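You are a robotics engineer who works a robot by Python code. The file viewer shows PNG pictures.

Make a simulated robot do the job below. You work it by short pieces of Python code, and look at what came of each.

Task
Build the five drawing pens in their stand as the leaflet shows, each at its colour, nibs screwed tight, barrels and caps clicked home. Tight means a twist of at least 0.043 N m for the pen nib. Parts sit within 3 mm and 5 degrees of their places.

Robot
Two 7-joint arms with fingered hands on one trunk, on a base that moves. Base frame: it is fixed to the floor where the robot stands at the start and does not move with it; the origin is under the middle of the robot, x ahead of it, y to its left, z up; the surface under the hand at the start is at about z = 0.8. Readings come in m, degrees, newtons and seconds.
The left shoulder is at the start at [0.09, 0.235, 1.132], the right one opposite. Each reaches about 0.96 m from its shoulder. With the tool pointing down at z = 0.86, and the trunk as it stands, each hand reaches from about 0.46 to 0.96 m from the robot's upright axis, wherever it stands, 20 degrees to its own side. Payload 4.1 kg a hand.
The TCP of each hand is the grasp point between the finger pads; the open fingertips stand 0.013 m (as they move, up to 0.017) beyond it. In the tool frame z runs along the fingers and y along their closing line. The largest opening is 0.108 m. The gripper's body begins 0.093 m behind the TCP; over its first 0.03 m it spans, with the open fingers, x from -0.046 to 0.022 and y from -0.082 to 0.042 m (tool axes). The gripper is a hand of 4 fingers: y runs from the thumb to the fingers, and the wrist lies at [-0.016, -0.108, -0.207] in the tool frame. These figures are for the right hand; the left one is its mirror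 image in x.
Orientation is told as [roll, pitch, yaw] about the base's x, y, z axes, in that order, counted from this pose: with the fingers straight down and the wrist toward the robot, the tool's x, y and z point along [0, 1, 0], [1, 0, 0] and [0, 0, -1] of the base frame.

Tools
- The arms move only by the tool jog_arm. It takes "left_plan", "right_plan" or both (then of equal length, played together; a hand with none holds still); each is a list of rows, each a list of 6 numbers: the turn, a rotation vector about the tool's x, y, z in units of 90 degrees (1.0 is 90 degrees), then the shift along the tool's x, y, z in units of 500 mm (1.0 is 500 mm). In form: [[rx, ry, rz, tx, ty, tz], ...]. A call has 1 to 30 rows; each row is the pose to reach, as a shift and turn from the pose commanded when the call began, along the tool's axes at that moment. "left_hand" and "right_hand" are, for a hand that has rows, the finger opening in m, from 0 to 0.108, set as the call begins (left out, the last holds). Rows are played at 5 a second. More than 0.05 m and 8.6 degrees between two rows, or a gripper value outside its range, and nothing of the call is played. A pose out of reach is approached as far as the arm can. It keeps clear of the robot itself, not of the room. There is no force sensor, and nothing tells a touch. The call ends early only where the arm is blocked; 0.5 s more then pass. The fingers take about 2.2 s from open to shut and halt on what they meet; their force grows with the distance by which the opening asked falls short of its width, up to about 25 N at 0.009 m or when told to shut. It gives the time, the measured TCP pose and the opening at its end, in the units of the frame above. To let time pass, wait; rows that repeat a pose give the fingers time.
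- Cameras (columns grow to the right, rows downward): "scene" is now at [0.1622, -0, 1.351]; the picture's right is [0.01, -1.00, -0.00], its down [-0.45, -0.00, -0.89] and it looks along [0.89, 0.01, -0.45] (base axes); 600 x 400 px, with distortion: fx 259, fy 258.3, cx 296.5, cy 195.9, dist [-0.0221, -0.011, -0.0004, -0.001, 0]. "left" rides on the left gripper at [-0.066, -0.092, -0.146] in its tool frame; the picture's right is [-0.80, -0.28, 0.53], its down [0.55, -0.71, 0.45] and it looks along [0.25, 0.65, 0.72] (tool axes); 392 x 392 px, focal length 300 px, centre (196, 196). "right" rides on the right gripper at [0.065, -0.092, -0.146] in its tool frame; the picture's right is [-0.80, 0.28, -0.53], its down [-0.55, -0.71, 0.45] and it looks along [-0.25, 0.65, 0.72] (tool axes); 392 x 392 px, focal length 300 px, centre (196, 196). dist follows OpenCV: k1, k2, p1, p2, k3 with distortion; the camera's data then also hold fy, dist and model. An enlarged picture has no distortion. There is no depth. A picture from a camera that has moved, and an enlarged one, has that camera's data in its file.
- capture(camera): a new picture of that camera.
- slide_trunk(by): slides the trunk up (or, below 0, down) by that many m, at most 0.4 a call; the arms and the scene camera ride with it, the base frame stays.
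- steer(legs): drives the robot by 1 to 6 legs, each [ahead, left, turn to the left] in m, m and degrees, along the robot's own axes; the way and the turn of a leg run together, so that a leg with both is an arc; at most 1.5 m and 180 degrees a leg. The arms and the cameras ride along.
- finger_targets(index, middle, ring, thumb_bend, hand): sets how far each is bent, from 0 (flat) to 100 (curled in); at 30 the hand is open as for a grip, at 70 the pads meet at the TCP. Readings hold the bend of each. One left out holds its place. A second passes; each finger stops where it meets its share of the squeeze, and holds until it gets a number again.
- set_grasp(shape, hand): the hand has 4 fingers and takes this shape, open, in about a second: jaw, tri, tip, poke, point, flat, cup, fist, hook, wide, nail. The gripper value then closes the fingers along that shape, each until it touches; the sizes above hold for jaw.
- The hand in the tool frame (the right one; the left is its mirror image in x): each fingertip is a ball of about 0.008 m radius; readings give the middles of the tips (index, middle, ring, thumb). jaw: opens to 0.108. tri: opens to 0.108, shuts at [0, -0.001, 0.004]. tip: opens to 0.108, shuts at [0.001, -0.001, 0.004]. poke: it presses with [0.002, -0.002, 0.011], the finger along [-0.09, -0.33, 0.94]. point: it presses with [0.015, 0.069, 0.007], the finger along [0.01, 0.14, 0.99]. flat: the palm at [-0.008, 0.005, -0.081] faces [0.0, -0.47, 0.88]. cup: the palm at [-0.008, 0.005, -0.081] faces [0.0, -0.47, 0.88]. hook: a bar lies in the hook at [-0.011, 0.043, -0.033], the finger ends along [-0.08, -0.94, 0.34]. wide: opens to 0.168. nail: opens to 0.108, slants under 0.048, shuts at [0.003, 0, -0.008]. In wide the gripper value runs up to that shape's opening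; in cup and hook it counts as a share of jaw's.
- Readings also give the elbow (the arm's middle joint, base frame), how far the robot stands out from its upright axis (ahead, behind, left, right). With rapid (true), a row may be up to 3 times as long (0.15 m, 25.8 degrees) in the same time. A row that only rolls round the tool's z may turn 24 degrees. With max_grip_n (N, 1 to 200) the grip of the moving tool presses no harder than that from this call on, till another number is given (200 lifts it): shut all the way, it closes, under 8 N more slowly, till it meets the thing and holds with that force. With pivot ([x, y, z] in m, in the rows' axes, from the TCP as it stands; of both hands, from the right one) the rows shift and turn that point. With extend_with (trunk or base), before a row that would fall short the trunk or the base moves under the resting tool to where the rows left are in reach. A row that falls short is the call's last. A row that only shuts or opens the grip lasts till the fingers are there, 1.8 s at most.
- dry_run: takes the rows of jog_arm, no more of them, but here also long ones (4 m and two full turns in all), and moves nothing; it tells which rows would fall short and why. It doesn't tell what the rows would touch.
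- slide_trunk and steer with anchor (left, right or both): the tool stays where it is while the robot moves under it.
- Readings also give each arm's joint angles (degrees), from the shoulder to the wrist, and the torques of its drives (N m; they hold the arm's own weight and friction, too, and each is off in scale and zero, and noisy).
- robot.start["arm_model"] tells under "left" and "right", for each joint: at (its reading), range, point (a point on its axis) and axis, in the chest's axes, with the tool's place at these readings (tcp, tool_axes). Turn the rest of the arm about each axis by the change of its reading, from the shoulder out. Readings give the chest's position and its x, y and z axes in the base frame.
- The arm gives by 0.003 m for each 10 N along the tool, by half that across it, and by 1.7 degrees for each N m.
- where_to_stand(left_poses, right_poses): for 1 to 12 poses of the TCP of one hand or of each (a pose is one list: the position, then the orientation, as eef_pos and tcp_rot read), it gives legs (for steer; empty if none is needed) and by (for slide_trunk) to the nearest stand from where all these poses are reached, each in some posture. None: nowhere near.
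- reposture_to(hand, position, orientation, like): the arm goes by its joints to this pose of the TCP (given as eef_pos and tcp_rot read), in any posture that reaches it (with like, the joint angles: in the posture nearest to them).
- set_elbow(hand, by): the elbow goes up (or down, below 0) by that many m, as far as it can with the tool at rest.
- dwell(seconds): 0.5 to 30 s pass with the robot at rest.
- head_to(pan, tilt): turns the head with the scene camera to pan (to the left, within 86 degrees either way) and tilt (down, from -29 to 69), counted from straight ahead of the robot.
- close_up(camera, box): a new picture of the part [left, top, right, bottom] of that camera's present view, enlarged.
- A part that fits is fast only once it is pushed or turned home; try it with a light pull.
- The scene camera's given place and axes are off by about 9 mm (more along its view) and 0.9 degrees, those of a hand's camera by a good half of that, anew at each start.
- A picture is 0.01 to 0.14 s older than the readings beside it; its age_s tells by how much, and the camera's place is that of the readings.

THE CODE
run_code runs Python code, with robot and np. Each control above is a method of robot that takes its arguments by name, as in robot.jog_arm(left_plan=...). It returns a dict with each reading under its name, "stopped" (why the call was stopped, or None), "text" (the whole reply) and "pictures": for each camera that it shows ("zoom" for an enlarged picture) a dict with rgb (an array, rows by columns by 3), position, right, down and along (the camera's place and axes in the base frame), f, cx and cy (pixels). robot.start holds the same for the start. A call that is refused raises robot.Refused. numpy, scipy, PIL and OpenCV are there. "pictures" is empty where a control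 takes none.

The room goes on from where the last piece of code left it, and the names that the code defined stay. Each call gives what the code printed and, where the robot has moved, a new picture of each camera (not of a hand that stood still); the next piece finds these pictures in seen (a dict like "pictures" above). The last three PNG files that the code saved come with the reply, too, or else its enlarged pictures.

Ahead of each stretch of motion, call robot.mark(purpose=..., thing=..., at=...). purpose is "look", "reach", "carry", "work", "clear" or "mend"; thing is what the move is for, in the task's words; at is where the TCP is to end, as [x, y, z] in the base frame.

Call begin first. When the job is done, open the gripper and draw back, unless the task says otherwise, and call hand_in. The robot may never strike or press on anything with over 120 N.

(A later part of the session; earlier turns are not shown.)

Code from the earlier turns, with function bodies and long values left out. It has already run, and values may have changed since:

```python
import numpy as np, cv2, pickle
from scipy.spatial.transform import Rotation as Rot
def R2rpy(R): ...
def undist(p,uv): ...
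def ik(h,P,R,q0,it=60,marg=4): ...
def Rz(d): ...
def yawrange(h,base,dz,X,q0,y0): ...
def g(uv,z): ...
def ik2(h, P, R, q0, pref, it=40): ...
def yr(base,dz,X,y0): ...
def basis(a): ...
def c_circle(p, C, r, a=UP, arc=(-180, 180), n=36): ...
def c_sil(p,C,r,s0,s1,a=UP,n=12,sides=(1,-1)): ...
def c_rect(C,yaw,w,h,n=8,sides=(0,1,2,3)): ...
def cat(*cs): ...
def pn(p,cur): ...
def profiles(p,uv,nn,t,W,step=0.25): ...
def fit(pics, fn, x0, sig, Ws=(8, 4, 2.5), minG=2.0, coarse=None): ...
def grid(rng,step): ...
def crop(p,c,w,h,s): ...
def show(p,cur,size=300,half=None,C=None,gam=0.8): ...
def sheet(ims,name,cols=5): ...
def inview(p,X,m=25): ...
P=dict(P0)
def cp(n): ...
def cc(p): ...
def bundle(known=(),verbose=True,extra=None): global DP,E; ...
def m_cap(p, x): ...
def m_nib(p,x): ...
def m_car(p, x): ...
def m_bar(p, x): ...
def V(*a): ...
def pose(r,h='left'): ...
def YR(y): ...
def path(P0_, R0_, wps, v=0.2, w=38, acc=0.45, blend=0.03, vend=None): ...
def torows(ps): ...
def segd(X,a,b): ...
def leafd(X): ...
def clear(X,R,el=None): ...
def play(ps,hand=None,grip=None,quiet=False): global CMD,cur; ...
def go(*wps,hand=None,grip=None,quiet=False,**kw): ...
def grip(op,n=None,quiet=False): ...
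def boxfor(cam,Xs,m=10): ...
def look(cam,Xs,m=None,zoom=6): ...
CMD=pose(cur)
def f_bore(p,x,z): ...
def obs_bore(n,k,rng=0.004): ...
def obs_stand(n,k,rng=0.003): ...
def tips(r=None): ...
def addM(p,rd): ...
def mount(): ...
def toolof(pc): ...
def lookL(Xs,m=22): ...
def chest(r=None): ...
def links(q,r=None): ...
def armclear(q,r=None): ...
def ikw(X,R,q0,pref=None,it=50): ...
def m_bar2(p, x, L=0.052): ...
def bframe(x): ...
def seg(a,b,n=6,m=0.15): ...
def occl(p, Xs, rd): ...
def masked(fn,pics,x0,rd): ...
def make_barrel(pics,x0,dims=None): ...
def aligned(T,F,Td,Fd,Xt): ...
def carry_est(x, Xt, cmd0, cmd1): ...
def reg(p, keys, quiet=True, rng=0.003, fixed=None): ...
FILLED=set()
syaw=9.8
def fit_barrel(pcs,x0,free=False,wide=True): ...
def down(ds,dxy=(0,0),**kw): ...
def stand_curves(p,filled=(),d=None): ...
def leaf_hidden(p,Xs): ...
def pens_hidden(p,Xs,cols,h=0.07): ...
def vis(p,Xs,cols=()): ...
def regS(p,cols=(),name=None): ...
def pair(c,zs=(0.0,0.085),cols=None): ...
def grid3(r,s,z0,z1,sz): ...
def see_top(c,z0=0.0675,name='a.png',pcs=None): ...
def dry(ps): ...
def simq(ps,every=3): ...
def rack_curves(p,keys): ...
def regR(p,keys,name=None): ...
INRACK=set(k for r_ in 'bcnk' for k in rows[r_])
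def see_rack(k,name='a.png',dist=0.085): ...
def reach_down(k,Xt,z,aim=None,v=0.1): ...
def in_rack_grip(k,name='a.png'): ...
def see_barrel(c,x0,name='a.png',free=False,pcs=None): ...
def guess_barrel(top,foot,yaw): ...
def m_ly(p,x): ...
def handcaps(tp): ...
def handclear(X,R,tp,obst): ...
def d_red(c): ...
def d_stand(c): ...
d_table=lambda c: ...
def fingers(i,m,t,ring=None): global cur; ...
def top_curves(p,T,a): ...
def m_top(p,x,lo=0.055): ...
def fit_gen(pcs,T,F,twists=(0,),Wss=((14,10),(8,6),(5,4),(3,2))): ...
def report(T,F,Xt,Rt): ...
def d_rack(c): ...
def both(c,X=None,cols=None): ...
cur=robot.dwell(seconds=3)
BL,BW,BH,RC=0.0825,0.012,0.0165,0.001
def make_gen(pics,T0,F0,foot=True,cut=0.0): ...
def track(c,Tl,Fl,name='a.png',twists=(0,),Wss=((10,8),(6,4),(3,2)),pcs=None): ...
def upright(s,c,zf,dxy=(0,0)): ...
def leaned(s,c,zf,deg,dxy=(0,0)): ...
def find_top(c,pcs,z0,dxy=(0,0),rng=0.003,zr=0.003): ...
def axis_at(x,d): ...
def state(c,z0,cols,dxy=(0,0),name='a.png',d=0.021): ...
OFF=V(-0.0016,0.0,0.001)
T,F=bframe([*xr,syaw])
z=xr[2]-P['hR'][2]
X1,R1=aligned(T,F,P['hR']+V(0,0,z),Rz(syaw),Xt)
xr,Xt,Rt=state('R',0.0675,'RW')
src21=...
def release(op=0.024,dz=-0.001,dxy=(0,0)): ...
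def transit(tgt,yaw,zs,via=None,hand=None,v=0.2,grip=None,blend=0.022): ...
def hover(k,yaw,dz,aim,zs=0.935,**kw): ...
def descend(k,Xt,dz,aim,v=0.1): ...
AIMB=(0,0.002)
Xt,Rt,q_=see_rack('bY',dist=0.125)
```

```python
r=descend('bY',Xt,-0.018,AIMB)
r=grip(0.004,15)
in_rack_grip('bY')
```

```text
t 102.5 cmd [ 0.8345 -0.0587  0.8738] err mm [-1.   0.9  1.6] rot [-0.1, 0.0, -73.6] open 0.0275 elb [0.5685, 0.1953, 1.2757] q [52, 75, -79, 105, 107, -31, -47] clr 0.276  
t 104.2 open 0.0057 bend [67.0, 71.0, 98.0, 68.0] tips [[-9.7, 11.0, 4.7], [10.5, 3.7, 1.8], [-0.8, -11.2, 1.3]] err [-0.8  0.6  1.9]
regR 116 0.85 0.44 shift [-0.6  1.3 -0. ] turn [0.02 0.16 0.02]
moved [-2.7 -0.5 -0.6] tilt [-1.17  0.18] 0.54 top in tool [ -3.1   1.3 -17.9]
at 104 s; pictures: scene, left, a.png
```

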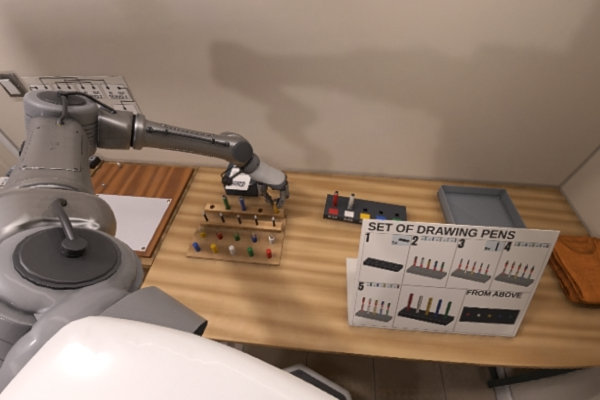

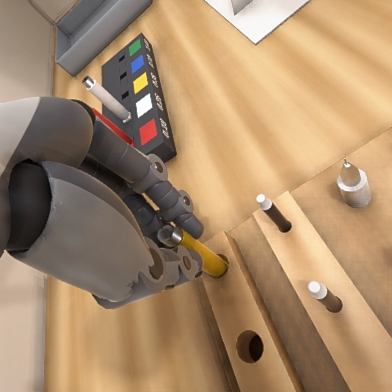

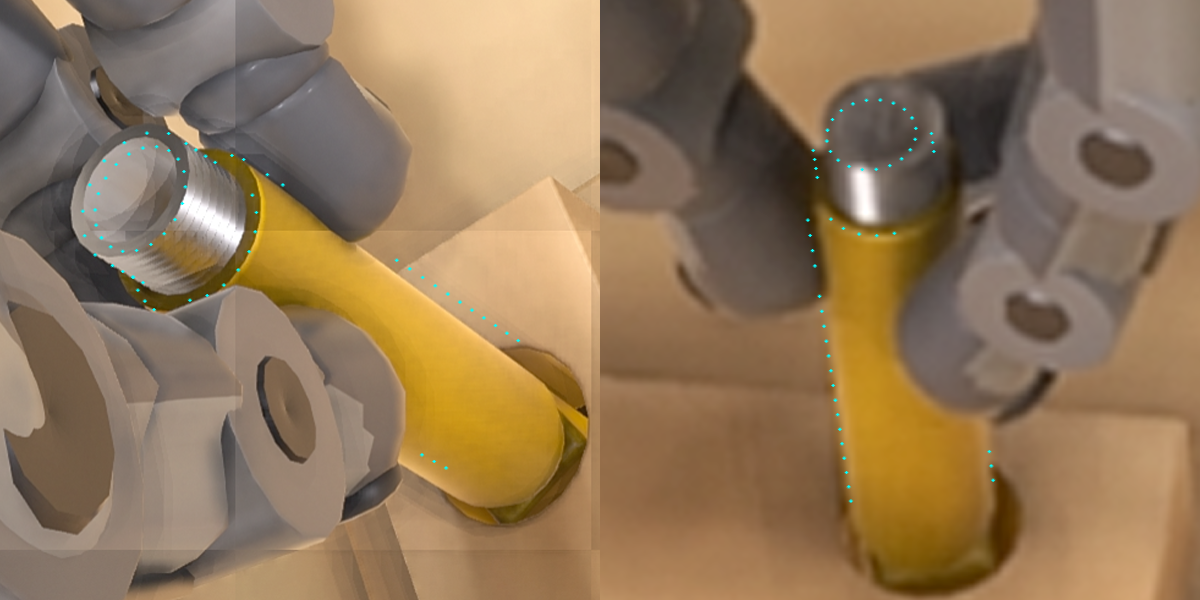

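```python
INRACK.discard('bY')
robot.mark(purpose='carry',thing='yellow pen barrel',at=[*P['hY'][:2],0.88])
r=transit(P['hY']+V(0,0,0.076)-OFF,-92,0.978,blend=0.028);print(r['left_fingertips'])
def Floc(top,foot,tw):
    a=V(*top)-V(*foot);a/=np.linalg.norm(a);u=V(np.cos(np.radians(tw)),np.sin(np.radians(tw)),0);u-=a*(u@a);u/=np.linalg.norm(u);return np.c_[u,np.cross(a,u),a]
sb=track('Y',V(-0.0032,0.003,-0.018),Floc((-3.2,3,-18),(0,-1,64),-15),twists=(0,-15,15),Wss=((16,12),(10,8),(6,4),(3,2)))
```

```text
t 108.7 cmd [ 0.9519 -0.3346  0.9047] err mm [-2.2  0.9  1.4] rot [-0.3, -0.2, -91.9] open 0.0044 elb [0.7184, -0.0106, 1.2271] q [68, 38, -76, 76, 108, -49, -50] clr 0.152  
[[-0.0097, 0.011, 0.0047], [0.0096, 0.0067, 0.0032], [0.0268, -0.0056, -0.0702], [-0.001, -0.0107, 0.0027]]
reg left 140 0.97 0.26 shift [ 0.6  0.4 -0.6] turn [-0.06 -0.13  0.08]
reg scene 135 1.0 0.14 shift [ 0.5  0.1 -0.4] turn [ 0.02 -0.05  0.  ]
foot-hole mm [-0.81  0.2  10.92] tilt [-0.92 -1.  ] twist 5.0 fit 0.9 0.33
 in tool: top [ -1.5   2.1 -17.1] foot [-0.   0.2 65.3] beta 1.6 face [ 0.96 -0.29 -0.02] tool-cmd [-2.   0.4  1.3] tips [[-9.7, 11.0, 4.7], [9.6, 6.7, 3.2], [-1.0, -10.7, 2.7]]
at 109 s; pictures: scene, left, a.png
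```

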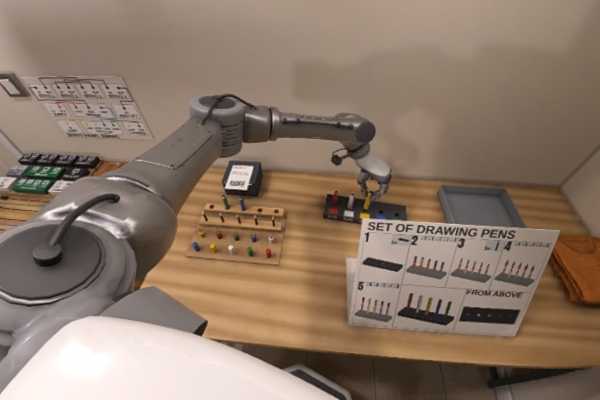

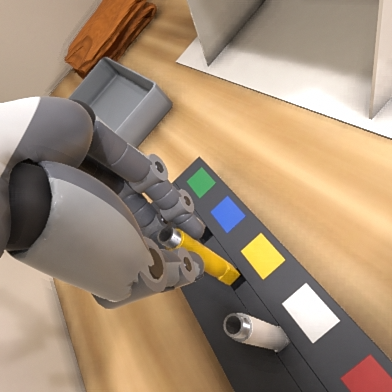

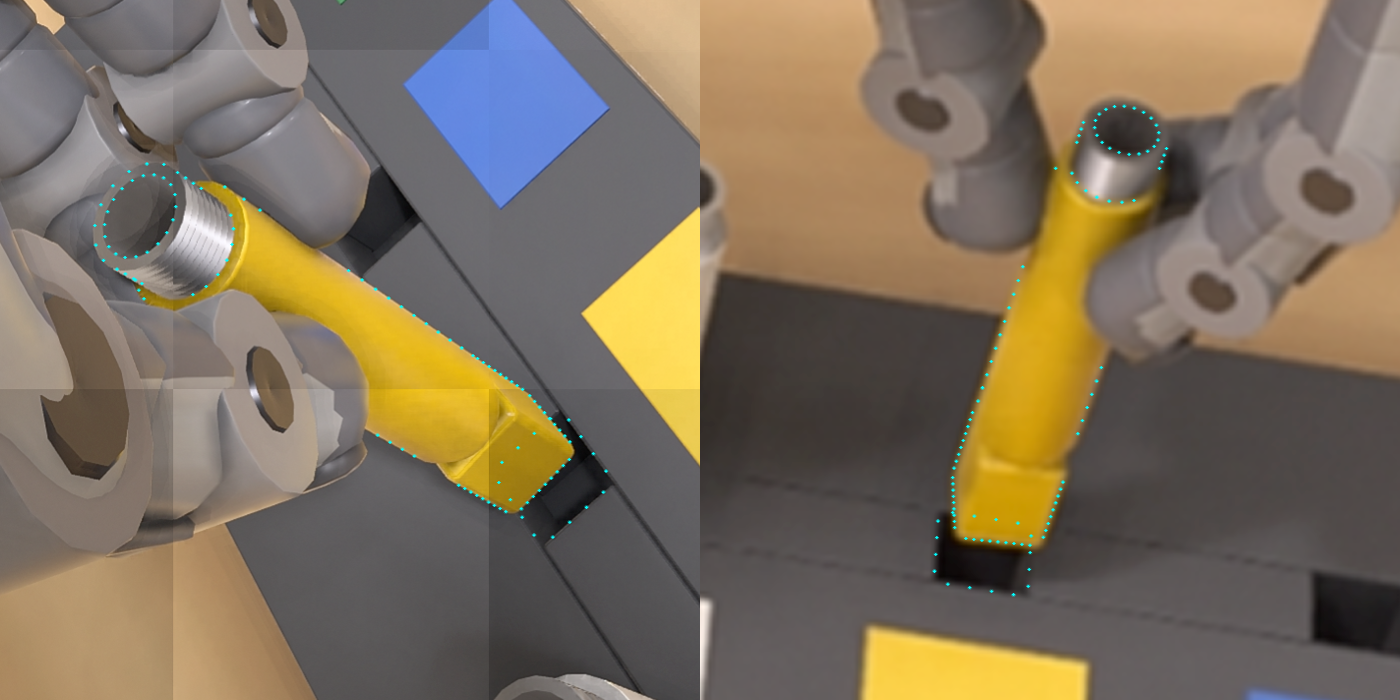

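```python
w1=upright(sb,'Y',0.002)
r=play(path(*CMD,[w1],v=0.04,w=12)+[w1])
sb=track('Y',sb['Tl'],sb['Fl'])
```

```text
t 110.0 cmd [ 0.9537 -0.3335  0.8958] err mm [-2.5  0.8  2. ] rot [-0.9, -1.2, -96.9] open 0.004 elb [0.717, -0.0271, 1.2146] q [67, 36, -73, 70, 111, -54, -59] clr 0.167  
reg left 130 0.99 0.2 shift [ 0.5  0.3 -0.8] turn [-0.03 -0.17  0.05]
reg scene 134 1.0 0.14 shift [ 0.6  0.1 -0.4] turn [ 0.03 -0.05  0.01]
foot-hole mm [-1.41  1.97  2.53] tilt [ 0.8  -1.31] twist -0.7 fit 0.89 0.27
 in tool: top [ -1.2   2.  -16.8] foot [-1.3 -1.2 65.6] beta 2.2 face [ 0.96 -0.28 -0.01] tool-cmd [-2.6  0.5  2.1] tips [[-10.2, 10.2, 4.8], [9.0, 5.1, 3.7], [0.2, -11.5, 3.2]]
at 110 s; pictures: scene, left, a.png
```

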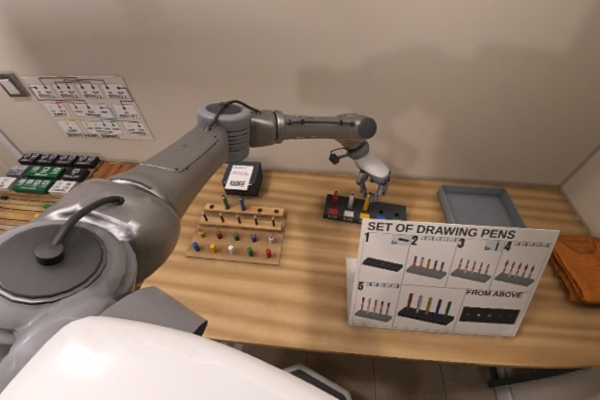

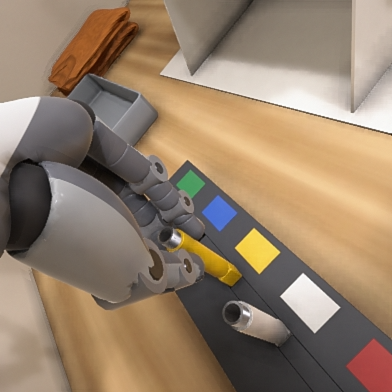

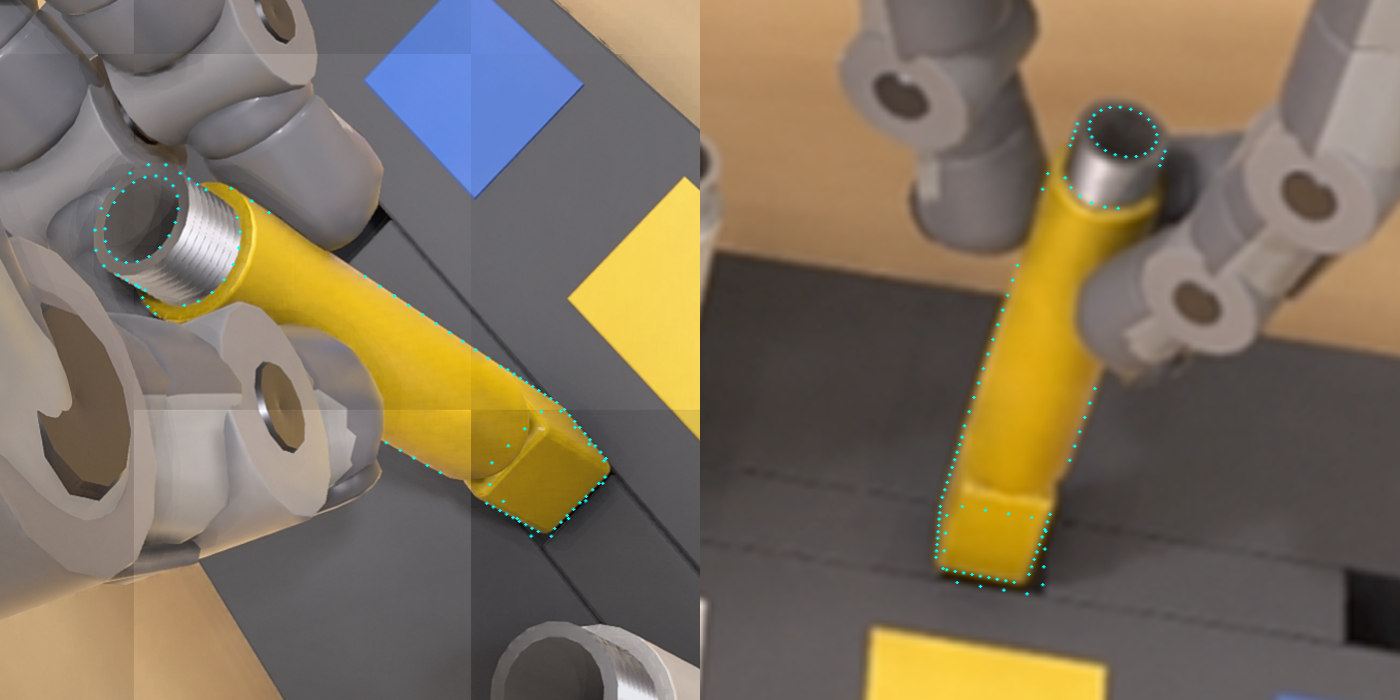

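```python
def enter(s,c,depth=0.004):
    foot=s['T']-s['F'][:,2]*BL;d=P['h'+c]-foot;h=-d[2];d[2]=0;X,R=CMD
    zs=[max(0,h-0.0018)]*2+list(np.linspace(max(0,h-0.0018),h+depth,4)[1:])
    return play([(X+d-V(0,0,z),R) for z in zs])
r=enter(sb,'Y')
xy_,Xt,Rt=state('Y',0.0785,'RWY',dxy=(0.001,-0.002))
```

```text
t 111.5 cmd [ 0.9554 -0.3352  0.8892] err mm [-0.2  0.   1.7] rot [-0.9, -1.2, -96.9] open 0.0046 elb [0.7176, -0.0312, 1.2109] q [67, 34, -73, 68, 111, -54, -60] clr 0.17  
reg left 138 0.99 0.21 shift [ 1.1  0.1 -1.4] turn [-0.06 -0.19  0.02]
reg scene 134 1.0 0.13 shift [ 0.8  0.1 -0.5] turn [ 0.03 -0.05  0.  ]
Y top-hole mm [ 3.08 -3.51 80.98] tilt [ 1.59 -3.65] 0.62 0.62
  in tool [-0.3  0.8  3.1] tool-cmd [-1.8 -0.3  3.6] tq [24.51, 7.82, 6.06, 1.06] tips [[-8.9, 10.1, 4.0], [10.5, 5.9, 3.0], [-1.7, -11.2, 2.7]]
at 111 s; pictures: scene, left, a.png
```

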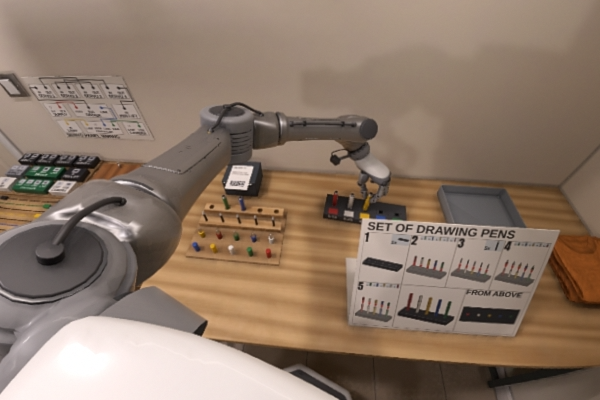

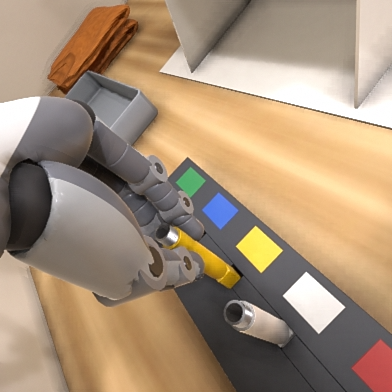

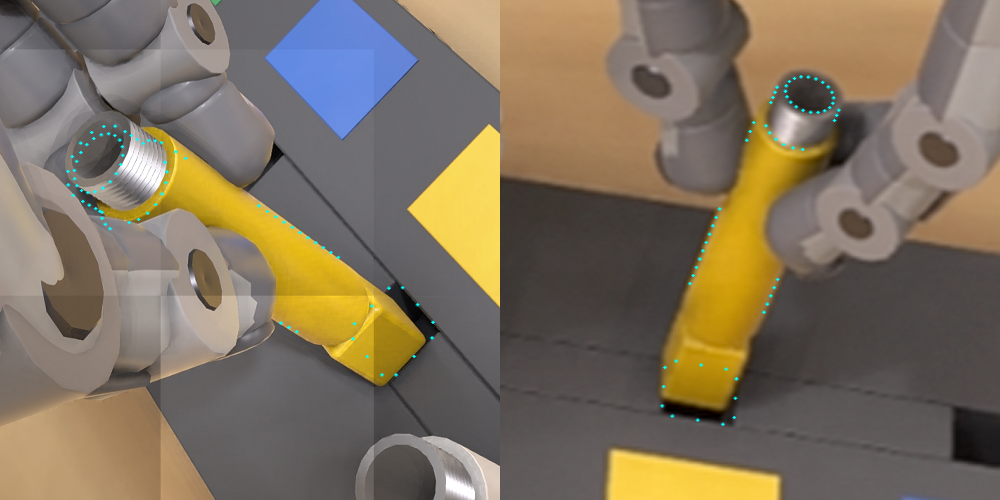

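```python
robot.mark(purpose='mend',thing='yellow pen barrel',at=[*P['hY'][:2],0.88])
X,R=CMD
r=play([(X+V(0,0,z),R) for z in (0.002,0.004,0.006,0.007,0.007,0.007)],hand=0.0,grip=15)
sb=track('Y',sb['Tl']+V(0.001,0.001,-0.001),Floc((0,2.5,-18),(2,-4,64),-17),twists=(0,-8,8),Wss=((16,12),(10,8),(6,4),(3,2)))
```

```text
t 113.2 cmd [ 0.9554 -0.3352  0.8962] err mm [-1.8  0.6  0.7] rot [-0.9, -1.2, -96.9] open 0.0006 elb [0.7169, -0.0313, 1.2131] q [67, 35, -73, 69, 111, -55, -59] clr 0.168  
reg left 139 0.99 0.18 shift [ 0.5  1.  -2. ] turn [-0.06 -0.24  0.  ]
reg scene 135 1.0 0.13 shift [ 0.5  0.1 -0.4] turn [ 0.03 -0.05  0.01]
foot-hole mm [4.7  2.18 5.97] tilt [-3.48 -5.65] twist 1.8 fit 0.88 0.33
 in tool: top [ -2.3   5.5 -19.1] foot [ 1.7 -5.4 62.5] beta 8.1 face [ 0.94 -0.32 -0.09] tool-cmd [-1.9 -0.5  2.1] tips [[-10.5, 10.1, 5.5], [10.2, 2.2, 3.3], [-1.0, -8.0, 3.4]]
at 113 s; pictures: scene, left, a.png
```

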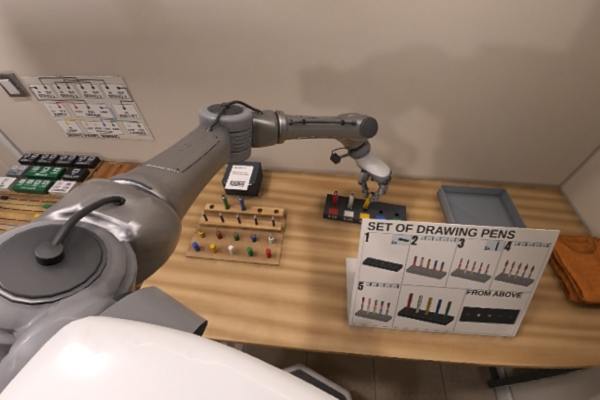

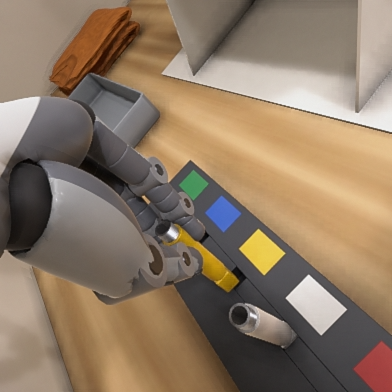

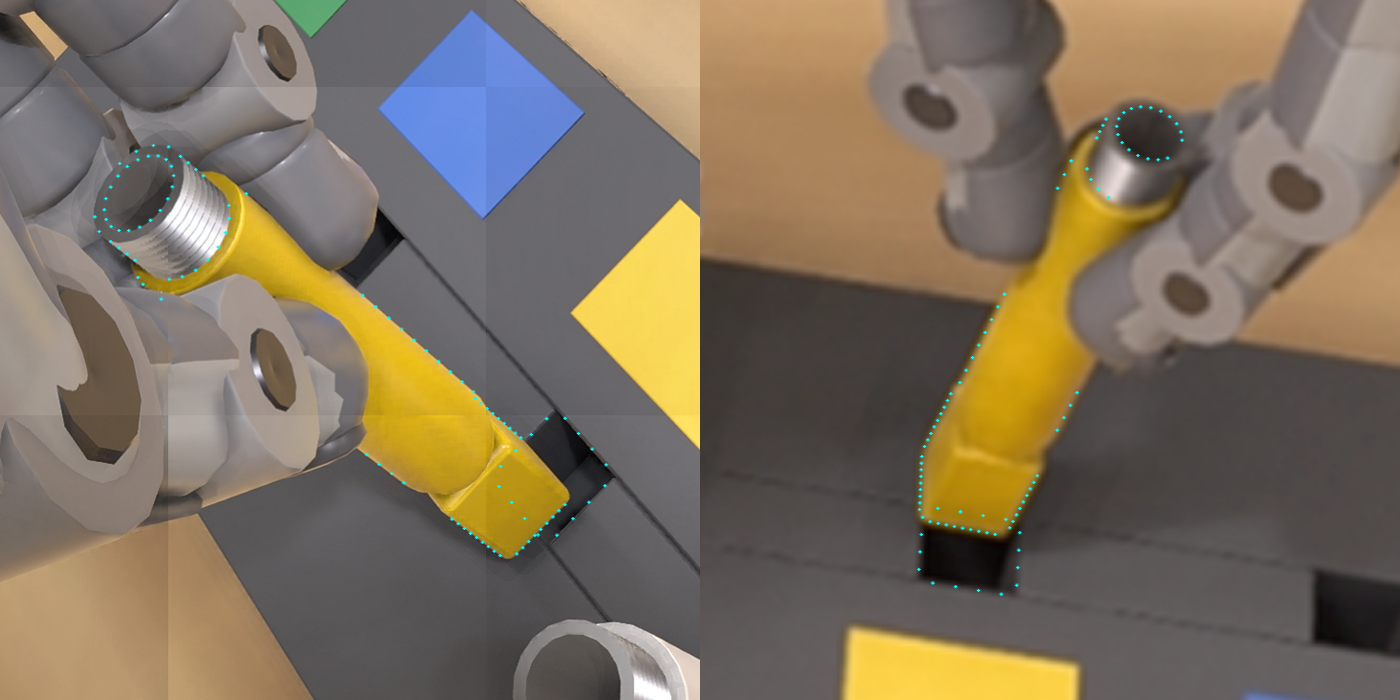

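```python
src22=r'''
def handcaps(tp):
    caps=[]
    for i,sg in ((0,1),(1,1),(3,-1)):
        t=np.array(tp[i]);f=abs(t[1])-0.010
        if i==3:
            k1=V(t[0]+0.001,t[1]-0.0125+0.15*f,-0.0197);k2=V(0,t[1]-0.026+0.55*f,-0.0526);k3=V(0.003,-0.035,-0.09)
            caps+=[(t,k1,0.008),(k1-V(0.003,0,0),k1+V(0.003,0,0),0.0092),(k1,k2,0.0085),(k2-V(0.005,0,0),k2+V(0.005,0,0),0.012),(k2+V(0,0,-0.014),k3,0.017)]
        else:
            k1=V(t[0],t[1]+0.0065-0.1*f,-0.0113);k2=V(t[0],t[1]+0.015-0.35*f,-0.033);k3=V(t[0],0.028,-0.075)
            caps+=[(t,k1,0.0085),(k1,k2,0.0088),(k2,k3,0.0095)]
    caps+=[(V(0.028,0.03,-0.075),V(0.028,0.033,-0.038),0.01),(V(0.028,0.033,-0.038),V(0.027,-0.005,-0.05),0.01)]
    return caps
STAGE={}
def d_pen(c):
    H=P['h'+c];st_=STAGE.get(c,'b')
    segs={'b':[(0,0.054,0.007),(0.054,0.064,0.0058)],'c':[(0,0.054,0.007),(0.054,0.064,0.0058),(0.064,0.08,0.004)],'n':[(0,0.06,0.007),(0.06,0.081,0.008),(0.081,0.097,0.0052),(0.097,0.112,0.002)],'k':[(0,0.06,0.007),(0.06,0.116,0.008)]}[st_]
    return lambda q:min(segd(q,H+V(0,0,a),H+V(0,0,b))-r_ for a,b,r_ in segs)
TPO=[[-0.009,0.020,0.004],[0.009,0.020,0.004],None,[0.001,-0.0215,0.003]]
def room(X,R,c,tp=None):
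    ks=[k for k in FILLED if k!=c];return dict(zip(ks,handclear(X+OFF,R,tp or cur['left_fingertips'],[d_pen(k) for k in ks]))) if ks else {}
'''
open('h.py','a').write(src22); exec(src22)
w1=upright(sb,'Y',0.002);print(R2rpy(w1[1]),room(w1[0]-V(0,0,0.019),w1[1],'Y'),room(w1[0]-V(0,0,0.017),w1[1],'Y',TPO))
assert min(room(w1[0]-V(0,0,0.019),w1[1],'Y').values())>3
robot.mark(purpose='carry',thing='yellow pen barrel',at=[*P['hY'][:2],0.88])
r=play(path(*CMD,[w1],v=0.04,w=12)+[w1])
sb=track('Y',sb['Tl'],sb['Fl'])
```

```text
[ -2.4118  -7.5837 -98.8104] {'W': np.float64(12.2), 'R': np.float64(50.4)} {'W': np.float64(6.2), 'R': np.float64(46.4)}
t 114.7 cmd [ 0.9539 -0.3315  0.8923] err mm [-0.9  1.4 -0.3] rot [-2.4, -7.6, -98.6] open 0.0006 elb [0.7112, -0.036, 1.1948] q [64, 34, -67, 63, 117, -60, -69] clr 0.189  
reg left 125 1.0 0.17 shift [ 1.2  1.  -1.2] turn [-0.01 -0.31  0.  ]
reg scene 135 1.0 0.13 shift [ 0.5  0.1 -0.4] turn [ 0.03 -0.05  0.01]
foot-hole mm [-1.74  1.99  1.42] tilt [ 1.07 -1.35] twist -2.0 fit 0.86 0.27
 in tool: top [ -2.5   6.  -19.4] foot [-0.6 -6.2 62.2] beta 8.6 face [ 0.96 -0.28 -0.06] tool-cmd [-1.9 -0.   1.2] tips [[-10.5, 10.1, 5.5], [9.4, 2.4, 3.4], [-1.3, -8.0, 2.2]]
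at 115 s; pictures: scene, left, a.png
```

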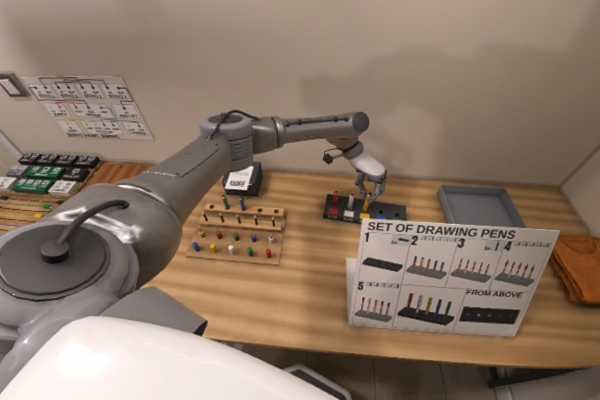

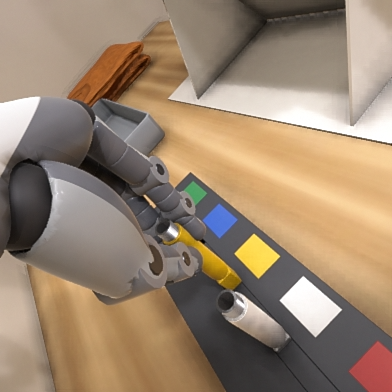

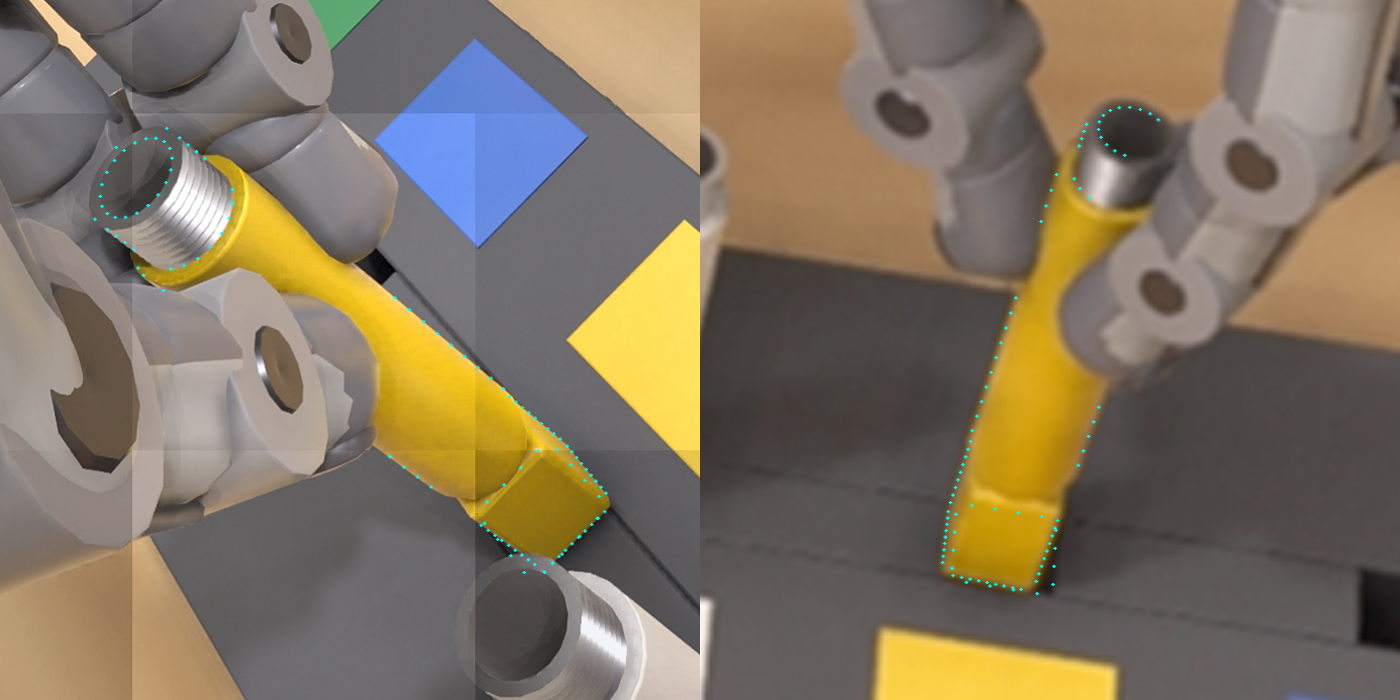

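```python
w1=upright(sb,'Y',0.0015)
r=play([((CMD[0]+w1[0])/2,Rot.from_matrix(np.array([CMD[1],w1[1]])).mean().as_matrix()),w1,w1])
sb=track('Y',sb['Tl'],sb['Fl'])
```

```text
t 115.8 cmd [ 0.9545 -0.3318  0.8924] err mm [-0.8 -0.2  1.3] rot [-1.0, -8.7, -96.9] open 0.0 elb [0.7095, -0.0231, 1.1894] q [63, 35, -67, 66, 116, -56, -67] clr 0.184  
reg left 133 0.99 0.14 shift [ 1.2  0.  -1.2] turn [-0.09 -0.27  0.02]
reg scene 136 1.0 0.12 shift [ 0.5  0.1 -0.3] turn [ 0.03 -0.05  0.01]
foot-hole mm [-0.51 -0.42  2.16] tilt [ 0.86 -0.24] twist 0.4 fit 0.89 0.26
 in tool: top [ -2.    6.1 -19.2] foot [-1.5 -6.2 62.4] beta 8.6 face [ 0.95 -0.29 -0.05] tool-cmd [-1.4 -0.5  2. ] tips [[-10.5, 10.1, 5.5], [9.4, 2.4, 3.4], [-0.8, -8.9, 2.2]]
at 116 s; pictures: scene, a.png
```

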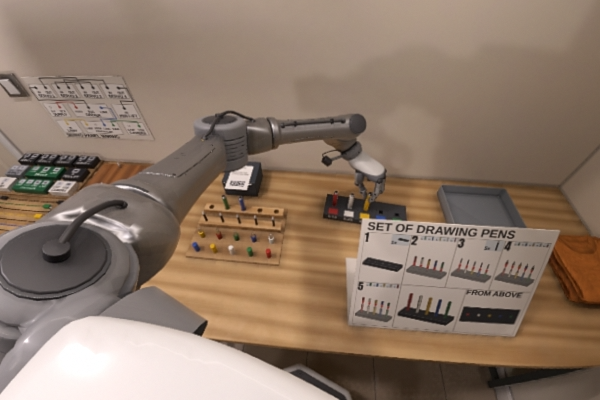

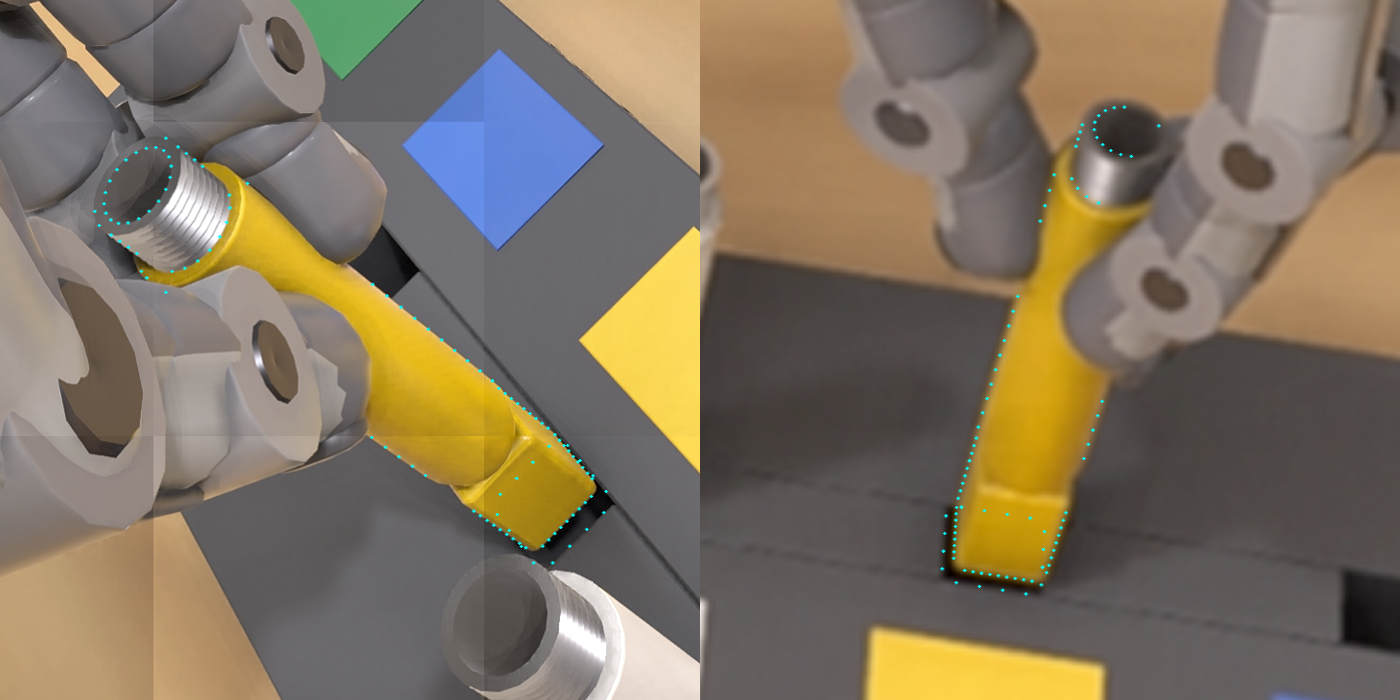

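```python
d=Rz(syaw)@V(0.0004,0.0003,0)
r=down([1.5,3.5,5.5,7.5],dxy=d[:2])
xy_,Xt,Rt=state('Y',0.078,'RWY')
```

```text
t 117.1 cmd [ 0.9549 -0.3314  0.8849] err mm [-1.6  0.   2.1] rot [-1.1, -8.6, -96.9] open 0.0 elb [0.7062, -0.026, 1.1854] q [62, 34, -66, 65, 116, -56, -68] clr 0.185  
reg left 131 0.99 0.15 shift [ 0.6  0.7 -1.2] turn [-0.03 -0.15  0.06]
reg scene 133 1.0 0.12 shift [ 0.7  0.1 -0.4] turn [ 0.04 -0.05  0.  ]
Y top-hole mm [ 0.57  0.74 78.  ] tilt [0.48 0.5 ] 0.89 0.26
  in tool [-2.1  2.7  1.1] tool-cmd [-1.9  0.   2.5] tq [24.06, 8.59, 6.27, 1.85] tips [[-10.5, 10.1, 5.5], [8.7, 0.4, 2.6], [-0.8, -8.9, 2.2]]
at 117 s; pictures: scene, left, a.png
```

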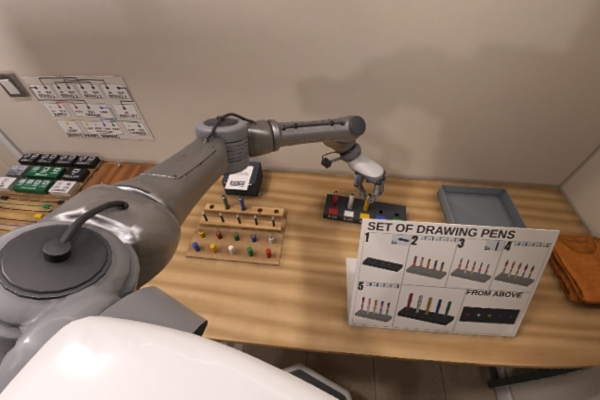

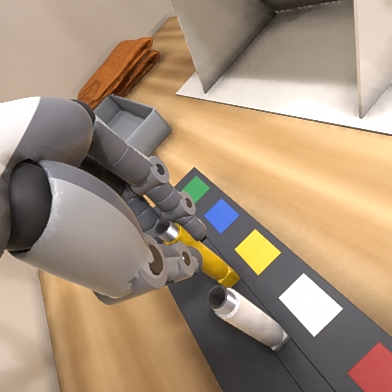

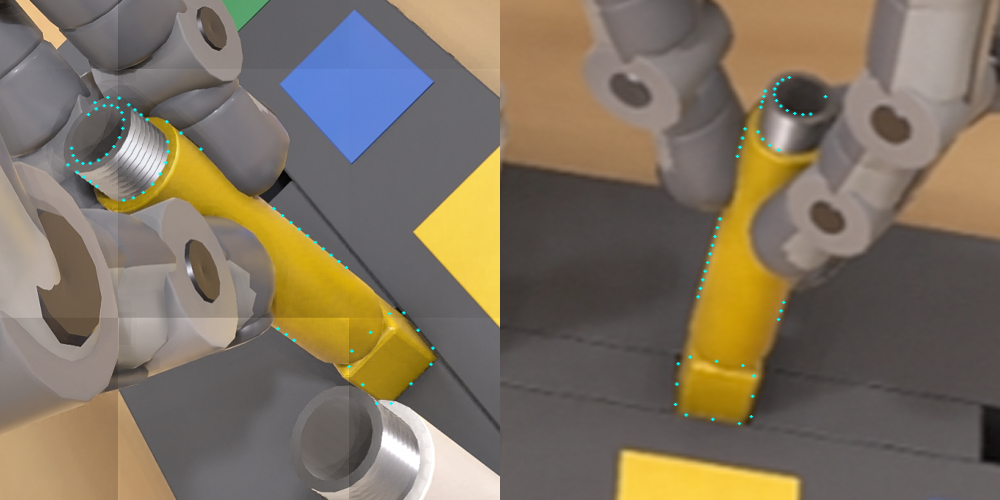

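```python
robot.mark(purpose='work',thing='yellow pen barrel',at=[*P['hY'][:2],0.875])
r=down([2.5,5.5,8.5,11,13,15,16.5,16.5],dxy=(-0.0007,0))
xy_,Xt,Rt=state('Y',0.0675,'RWY')
```

```text
t 119.2 cmd [ 0.9542 -0.3314  0.8684] err mm [-2.1 -1.1  6.5] rot [-1.1, -8.7, -97.0] open 0.0015 elb [0.7099, -0.0318, 1.1845] q [62, 33, -67, 62, 117, -56, -70] clr 0.187  
reg left 121 0.99 0.12 shift [ 0.   0.1 -0.8] turn [-0.04 -0.06  0.04]
reg scene 130 1.0 0.13 shift [ 0.7  0.1 -0.5] turn [ 0.03 -0.05  0.01]
Y top-hole mm [-0.13 -0.76 67.17] tilt [-0.02 -0.67] 0.9 0.3
  in tool [-1.6  3.2 -0.2] tool-cmd [-1.9 -0.8  6.8] tq [20.01, 6.72, 3.69, 1.24] tips [[-10.5, 10.1, 5.5], [9.6, 1.2, 2.6], [-1.6, -8.0, 2.5]]
at 119 s; pictures: scene, left, a.png
```

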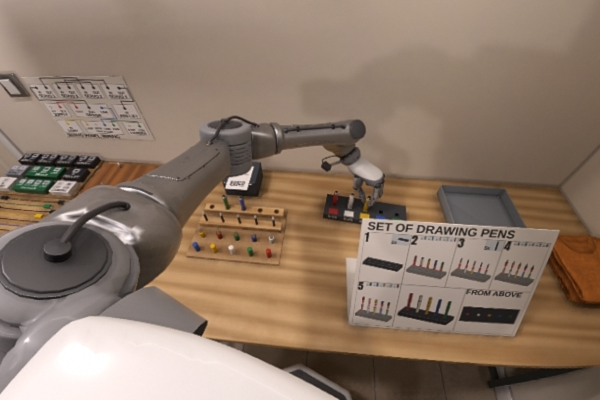

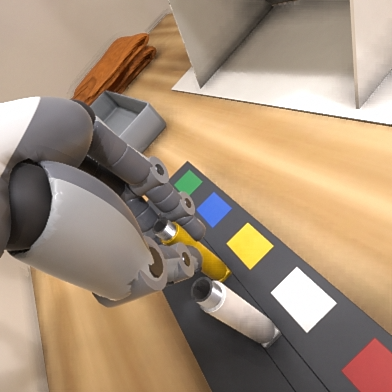

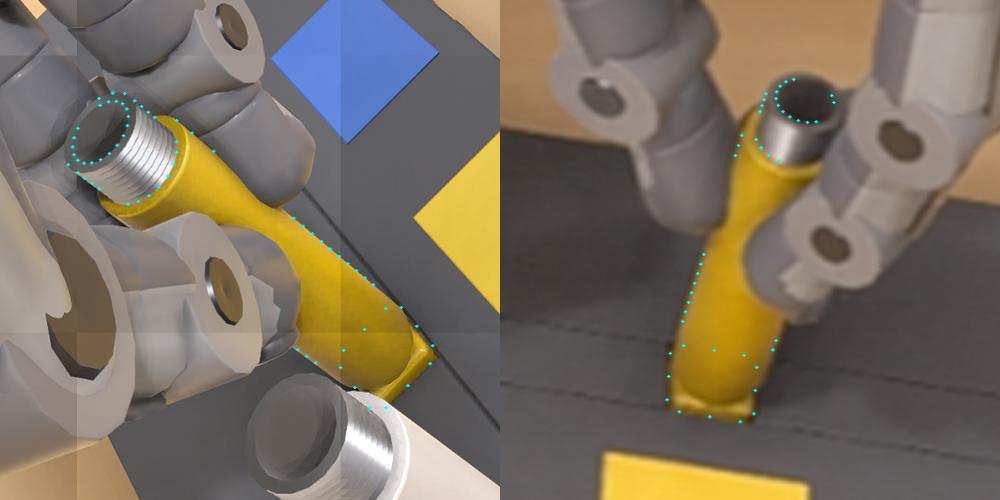

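```python
r=down([-3,-6,-8.5,-9.5,-9.5]);xy_,Xt,Rt=state('Y',0.0675,'RWY')
```

```text
t 120.7 cmd [ 0.9542 -0.3314  0.8779] err mm [-1.5  0.4 -1.2] rot [-1.1, -8.6, -96.9] open 0.0005 elb [0.7068, -0.0273, 1.1883] q [62, 34, -67, 64, 117, -56, -70] clr 0.187  
reg left 130 1.0 0.13 shift [ 0.2  0.2 -0.7] turn [-0.09 -0.23 -0.01]
reg scene 134 1.0 0.13 shift [ 0.7  0.1 -0.5] turn [ 0.04 -0.06  0.01]
Y top-hole mm [ 0.46  0.73 67.69] tilt [0.38 0.62] 0.86 0.37
  in tool [-1.6  2.5  1.5] tool-cmd [-1.7 -0.2 -0.5] tq [29.58, 9.45, 8.59, 2.41] tips [[-10.5, 10.1, 5.5], [10.0, 2.5, 3.0], [-1.6, -8.0, 2.5]]
at 121 s; pictures: scene, a.png
```

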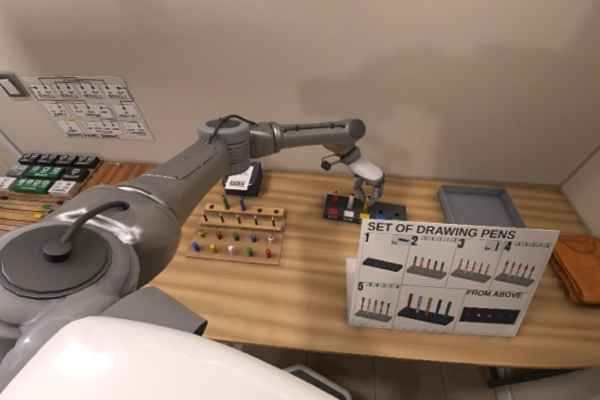

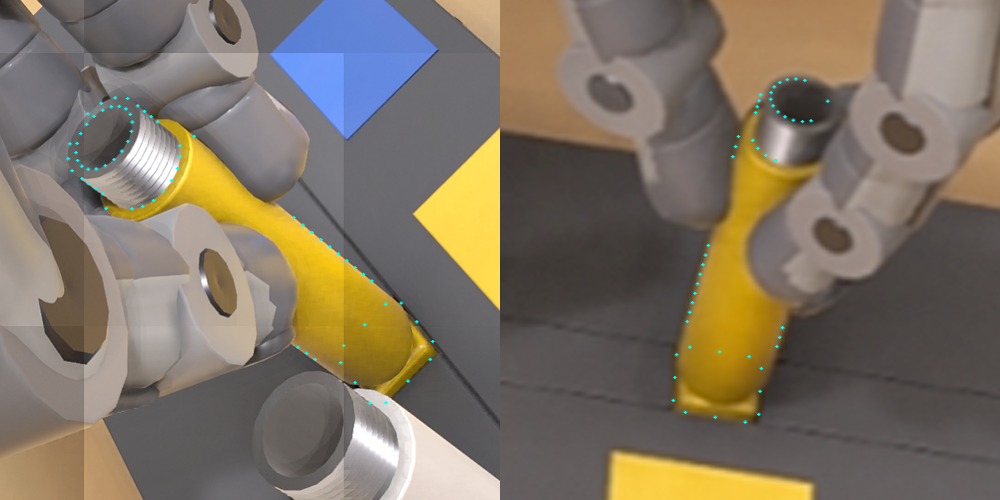

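```python
FILLED.add('Y')
robot.mark(purpose='clear',thing='yellow pen barrel',at=[0.953,-0.331,0.93])
release(0.023,dxy=(0,-0.0005))
robot.mark(purpose='reach',thing='blue pen barrel',at=[*P['bB'][:2],0.875])
AIMB=(-0.001,0.0015)
r=hover('bB',-60,0.022,AIMB,hand=0.026)
Xt,Rt,q_=see_rack('bB',dist=0.125)
print(handclear(V(*P['bB'][:2],0.874),YR(-60),cur['left_fingertips'],[lambda c:segd(c,P['bG']-V(0,0,0.004),P['bG']-V(0,0,0.06))-0.007,lambda c:segd(c,V(0.8257,0.1246,0.8782),V(0.85,0.0526,0.8764))]))
```

```text
t 126.3 cmd [0.8038 0.0477 0.9145] err mm [-0.7  0.2 -1.3] rot [-0.2, 0.0, -60.0] open 0.0269 elb [0.4975, 0.236, 1.3286] q [44, 89, -73, 108, 115, -28, -48] clr 0.361  
regR 351 0.85 0.52 shift [-0.2  0.5 -1.2] turn [0.03 0.03 0.1 ]
bB in tool [-0.8  1.  21.7] tool-cmd [-1.5 -0.5 -0.3] rpy [ -0.17  -0.04 -60.11] tips [[-9.2, 19.6, 4.2], [1.0, -22.2, 3.2]]
[ 7.4 27.7]
at 126 s; pictures: scene, left, a.png
```

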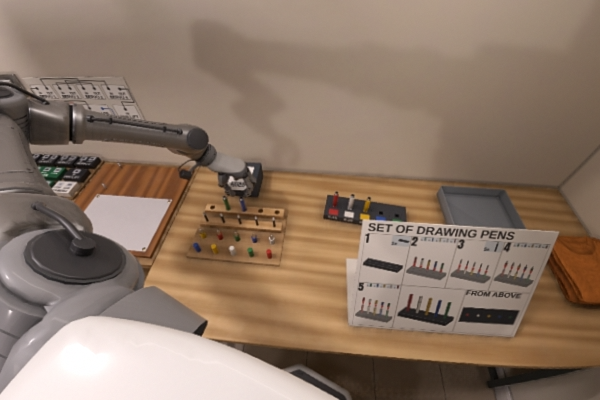

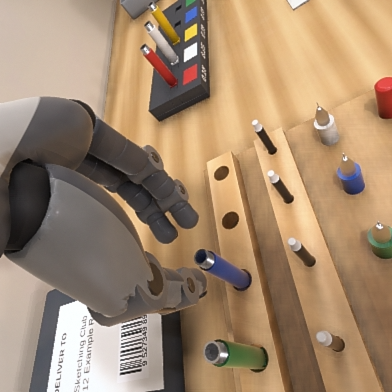

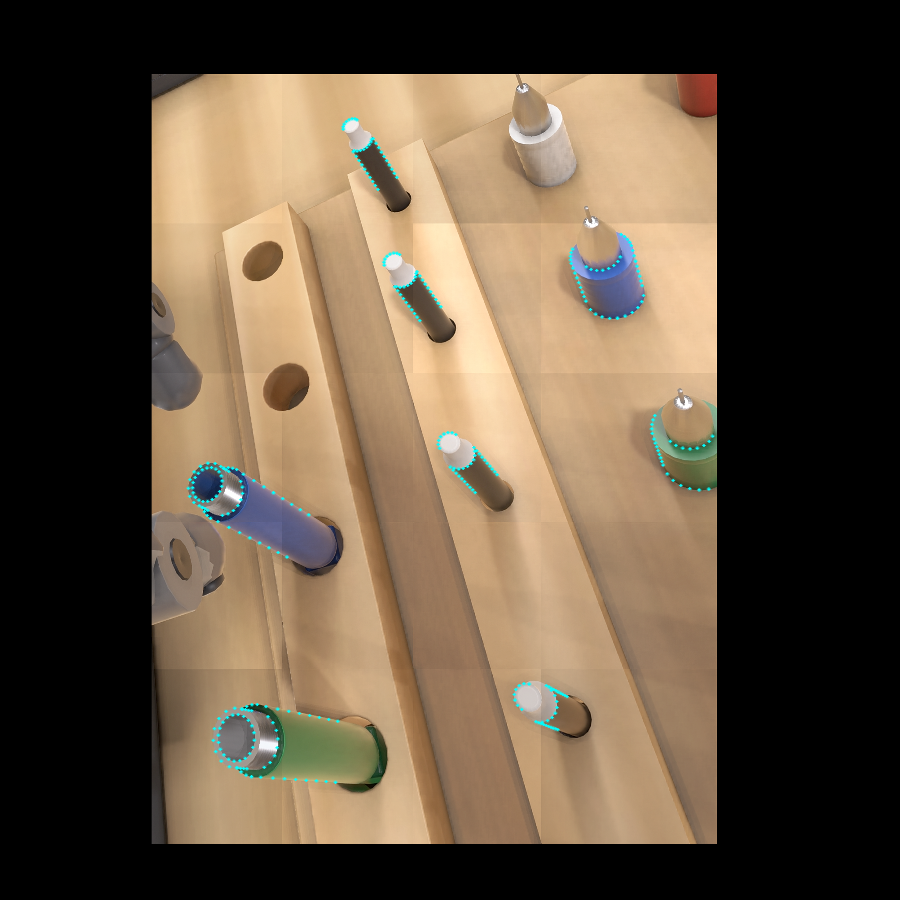

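```python
src23=r'''
def place_pose(Tl,Fl,Td,Fd):
    R=Fd@Fl.T;return Td-R@Tl-OFF,R
def check_held(k=None):
    t=np.array(cur['left_fingertips'])[[0,1,3]];print('held? tips',np.round(t*1000,1).tolist(),'open',cur['left_opening'])
    return t[0,1]-t[2,1]
'''
open('h.py','a').write(src23); exec(src23)
r=descend('bB',Xt,-0.018,AIMB)
r=grip(0.0,15);assert check_held()>0.016
INRACK.discard('bB')
robot.mark(purpose='carry',thing='blue pen barrel',at=[*P['hB'][:2],0.88])
Tl0=V(-0.0025,0.004,-0.0185);Fl0=Floc((-2.5,4,-18.5),(-0.5,-3,63.5),-17+13.6)
X1,R1=place_pose(Tl0,Fl0,P['hB']+V(0,0,0.009+BL),Rz(syaw));print(R2rpy(R1))
r=transit(X1,R1,0.978,blend=0.028);check_held()
sb=track('B',Tl0,Fl0,twists=(0,-12,12),Wss=((16,12),(10,8),(6,4),(3,2)))
```

```text
t 127.4 cmd [0.8037 0.0482 0.8748] err mm [-1.5 -1.  -0.2] rot [-0.2, 0.0, -60.0] open 0.0269 elb [0.5073, 0.2307, 1.3007] q [41, 86, -74, 105, 115, -26, -50] clr 0.367  
t 128.9 open 0.0074 bend [69.0, 70.0, 96.0, 66.0] tips [[-10.4, 10.2, 4.3], [9.9, 6.6, 4.3], [-1.0, -12.6, 2.6]] err [-1.3 -0.9  0.2]
held? tips [[-10.4, 10.2, 4.3], [9.9, 6.6, 4.3], [-1.0, -12.6, 2.6]] open 0.0074
[ -1.3972  -4.8778 -83.4703]
t 133.4 cmd [ 0.9625 -0.3832  0.9014] err mm [-2.4 -0.9 -0.4] rot [-1.5, -4.8, -83.3] open 0.0009 elb [0.7152, -0.0374, 1.2011] q [66, 33, -72, 73, 102, -44, -40] clr 0.132  
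held? tips [[-9.4, 11.5, 4.3], [10.8, 1.4, 3.1], [-0.8, -8.1, 1.4]] open 0.0009
reg left 111 0.98 0.28 shift [-0.7  0.5 -1.3] turn [-0.11 -0.22 -0.06]
reg scene 137 1.0 0.12 shift [ 0.7  0.2 -0.6] turn [ 0.03 -0.07  0.01]
foot-hole mm [ 1.54 -0.44  6.39] tilt [-0.4  -2.54] twist -27.0 fit 0.91 0.33
 in tool: top [ -1.8   5.8 -15.6] foot [ 1.1 -4.6 66.2] beta 7.5 face [0.91 0.4  0.02] tool-cmd [-1.  -1.9  1.1] tips [[-9.4, 11.5, 4.3], [10.8, 1.4, 3.1], [-0.8, -8.1, 1.4]]
at 133 s; pictures: scene, left, a.png
```

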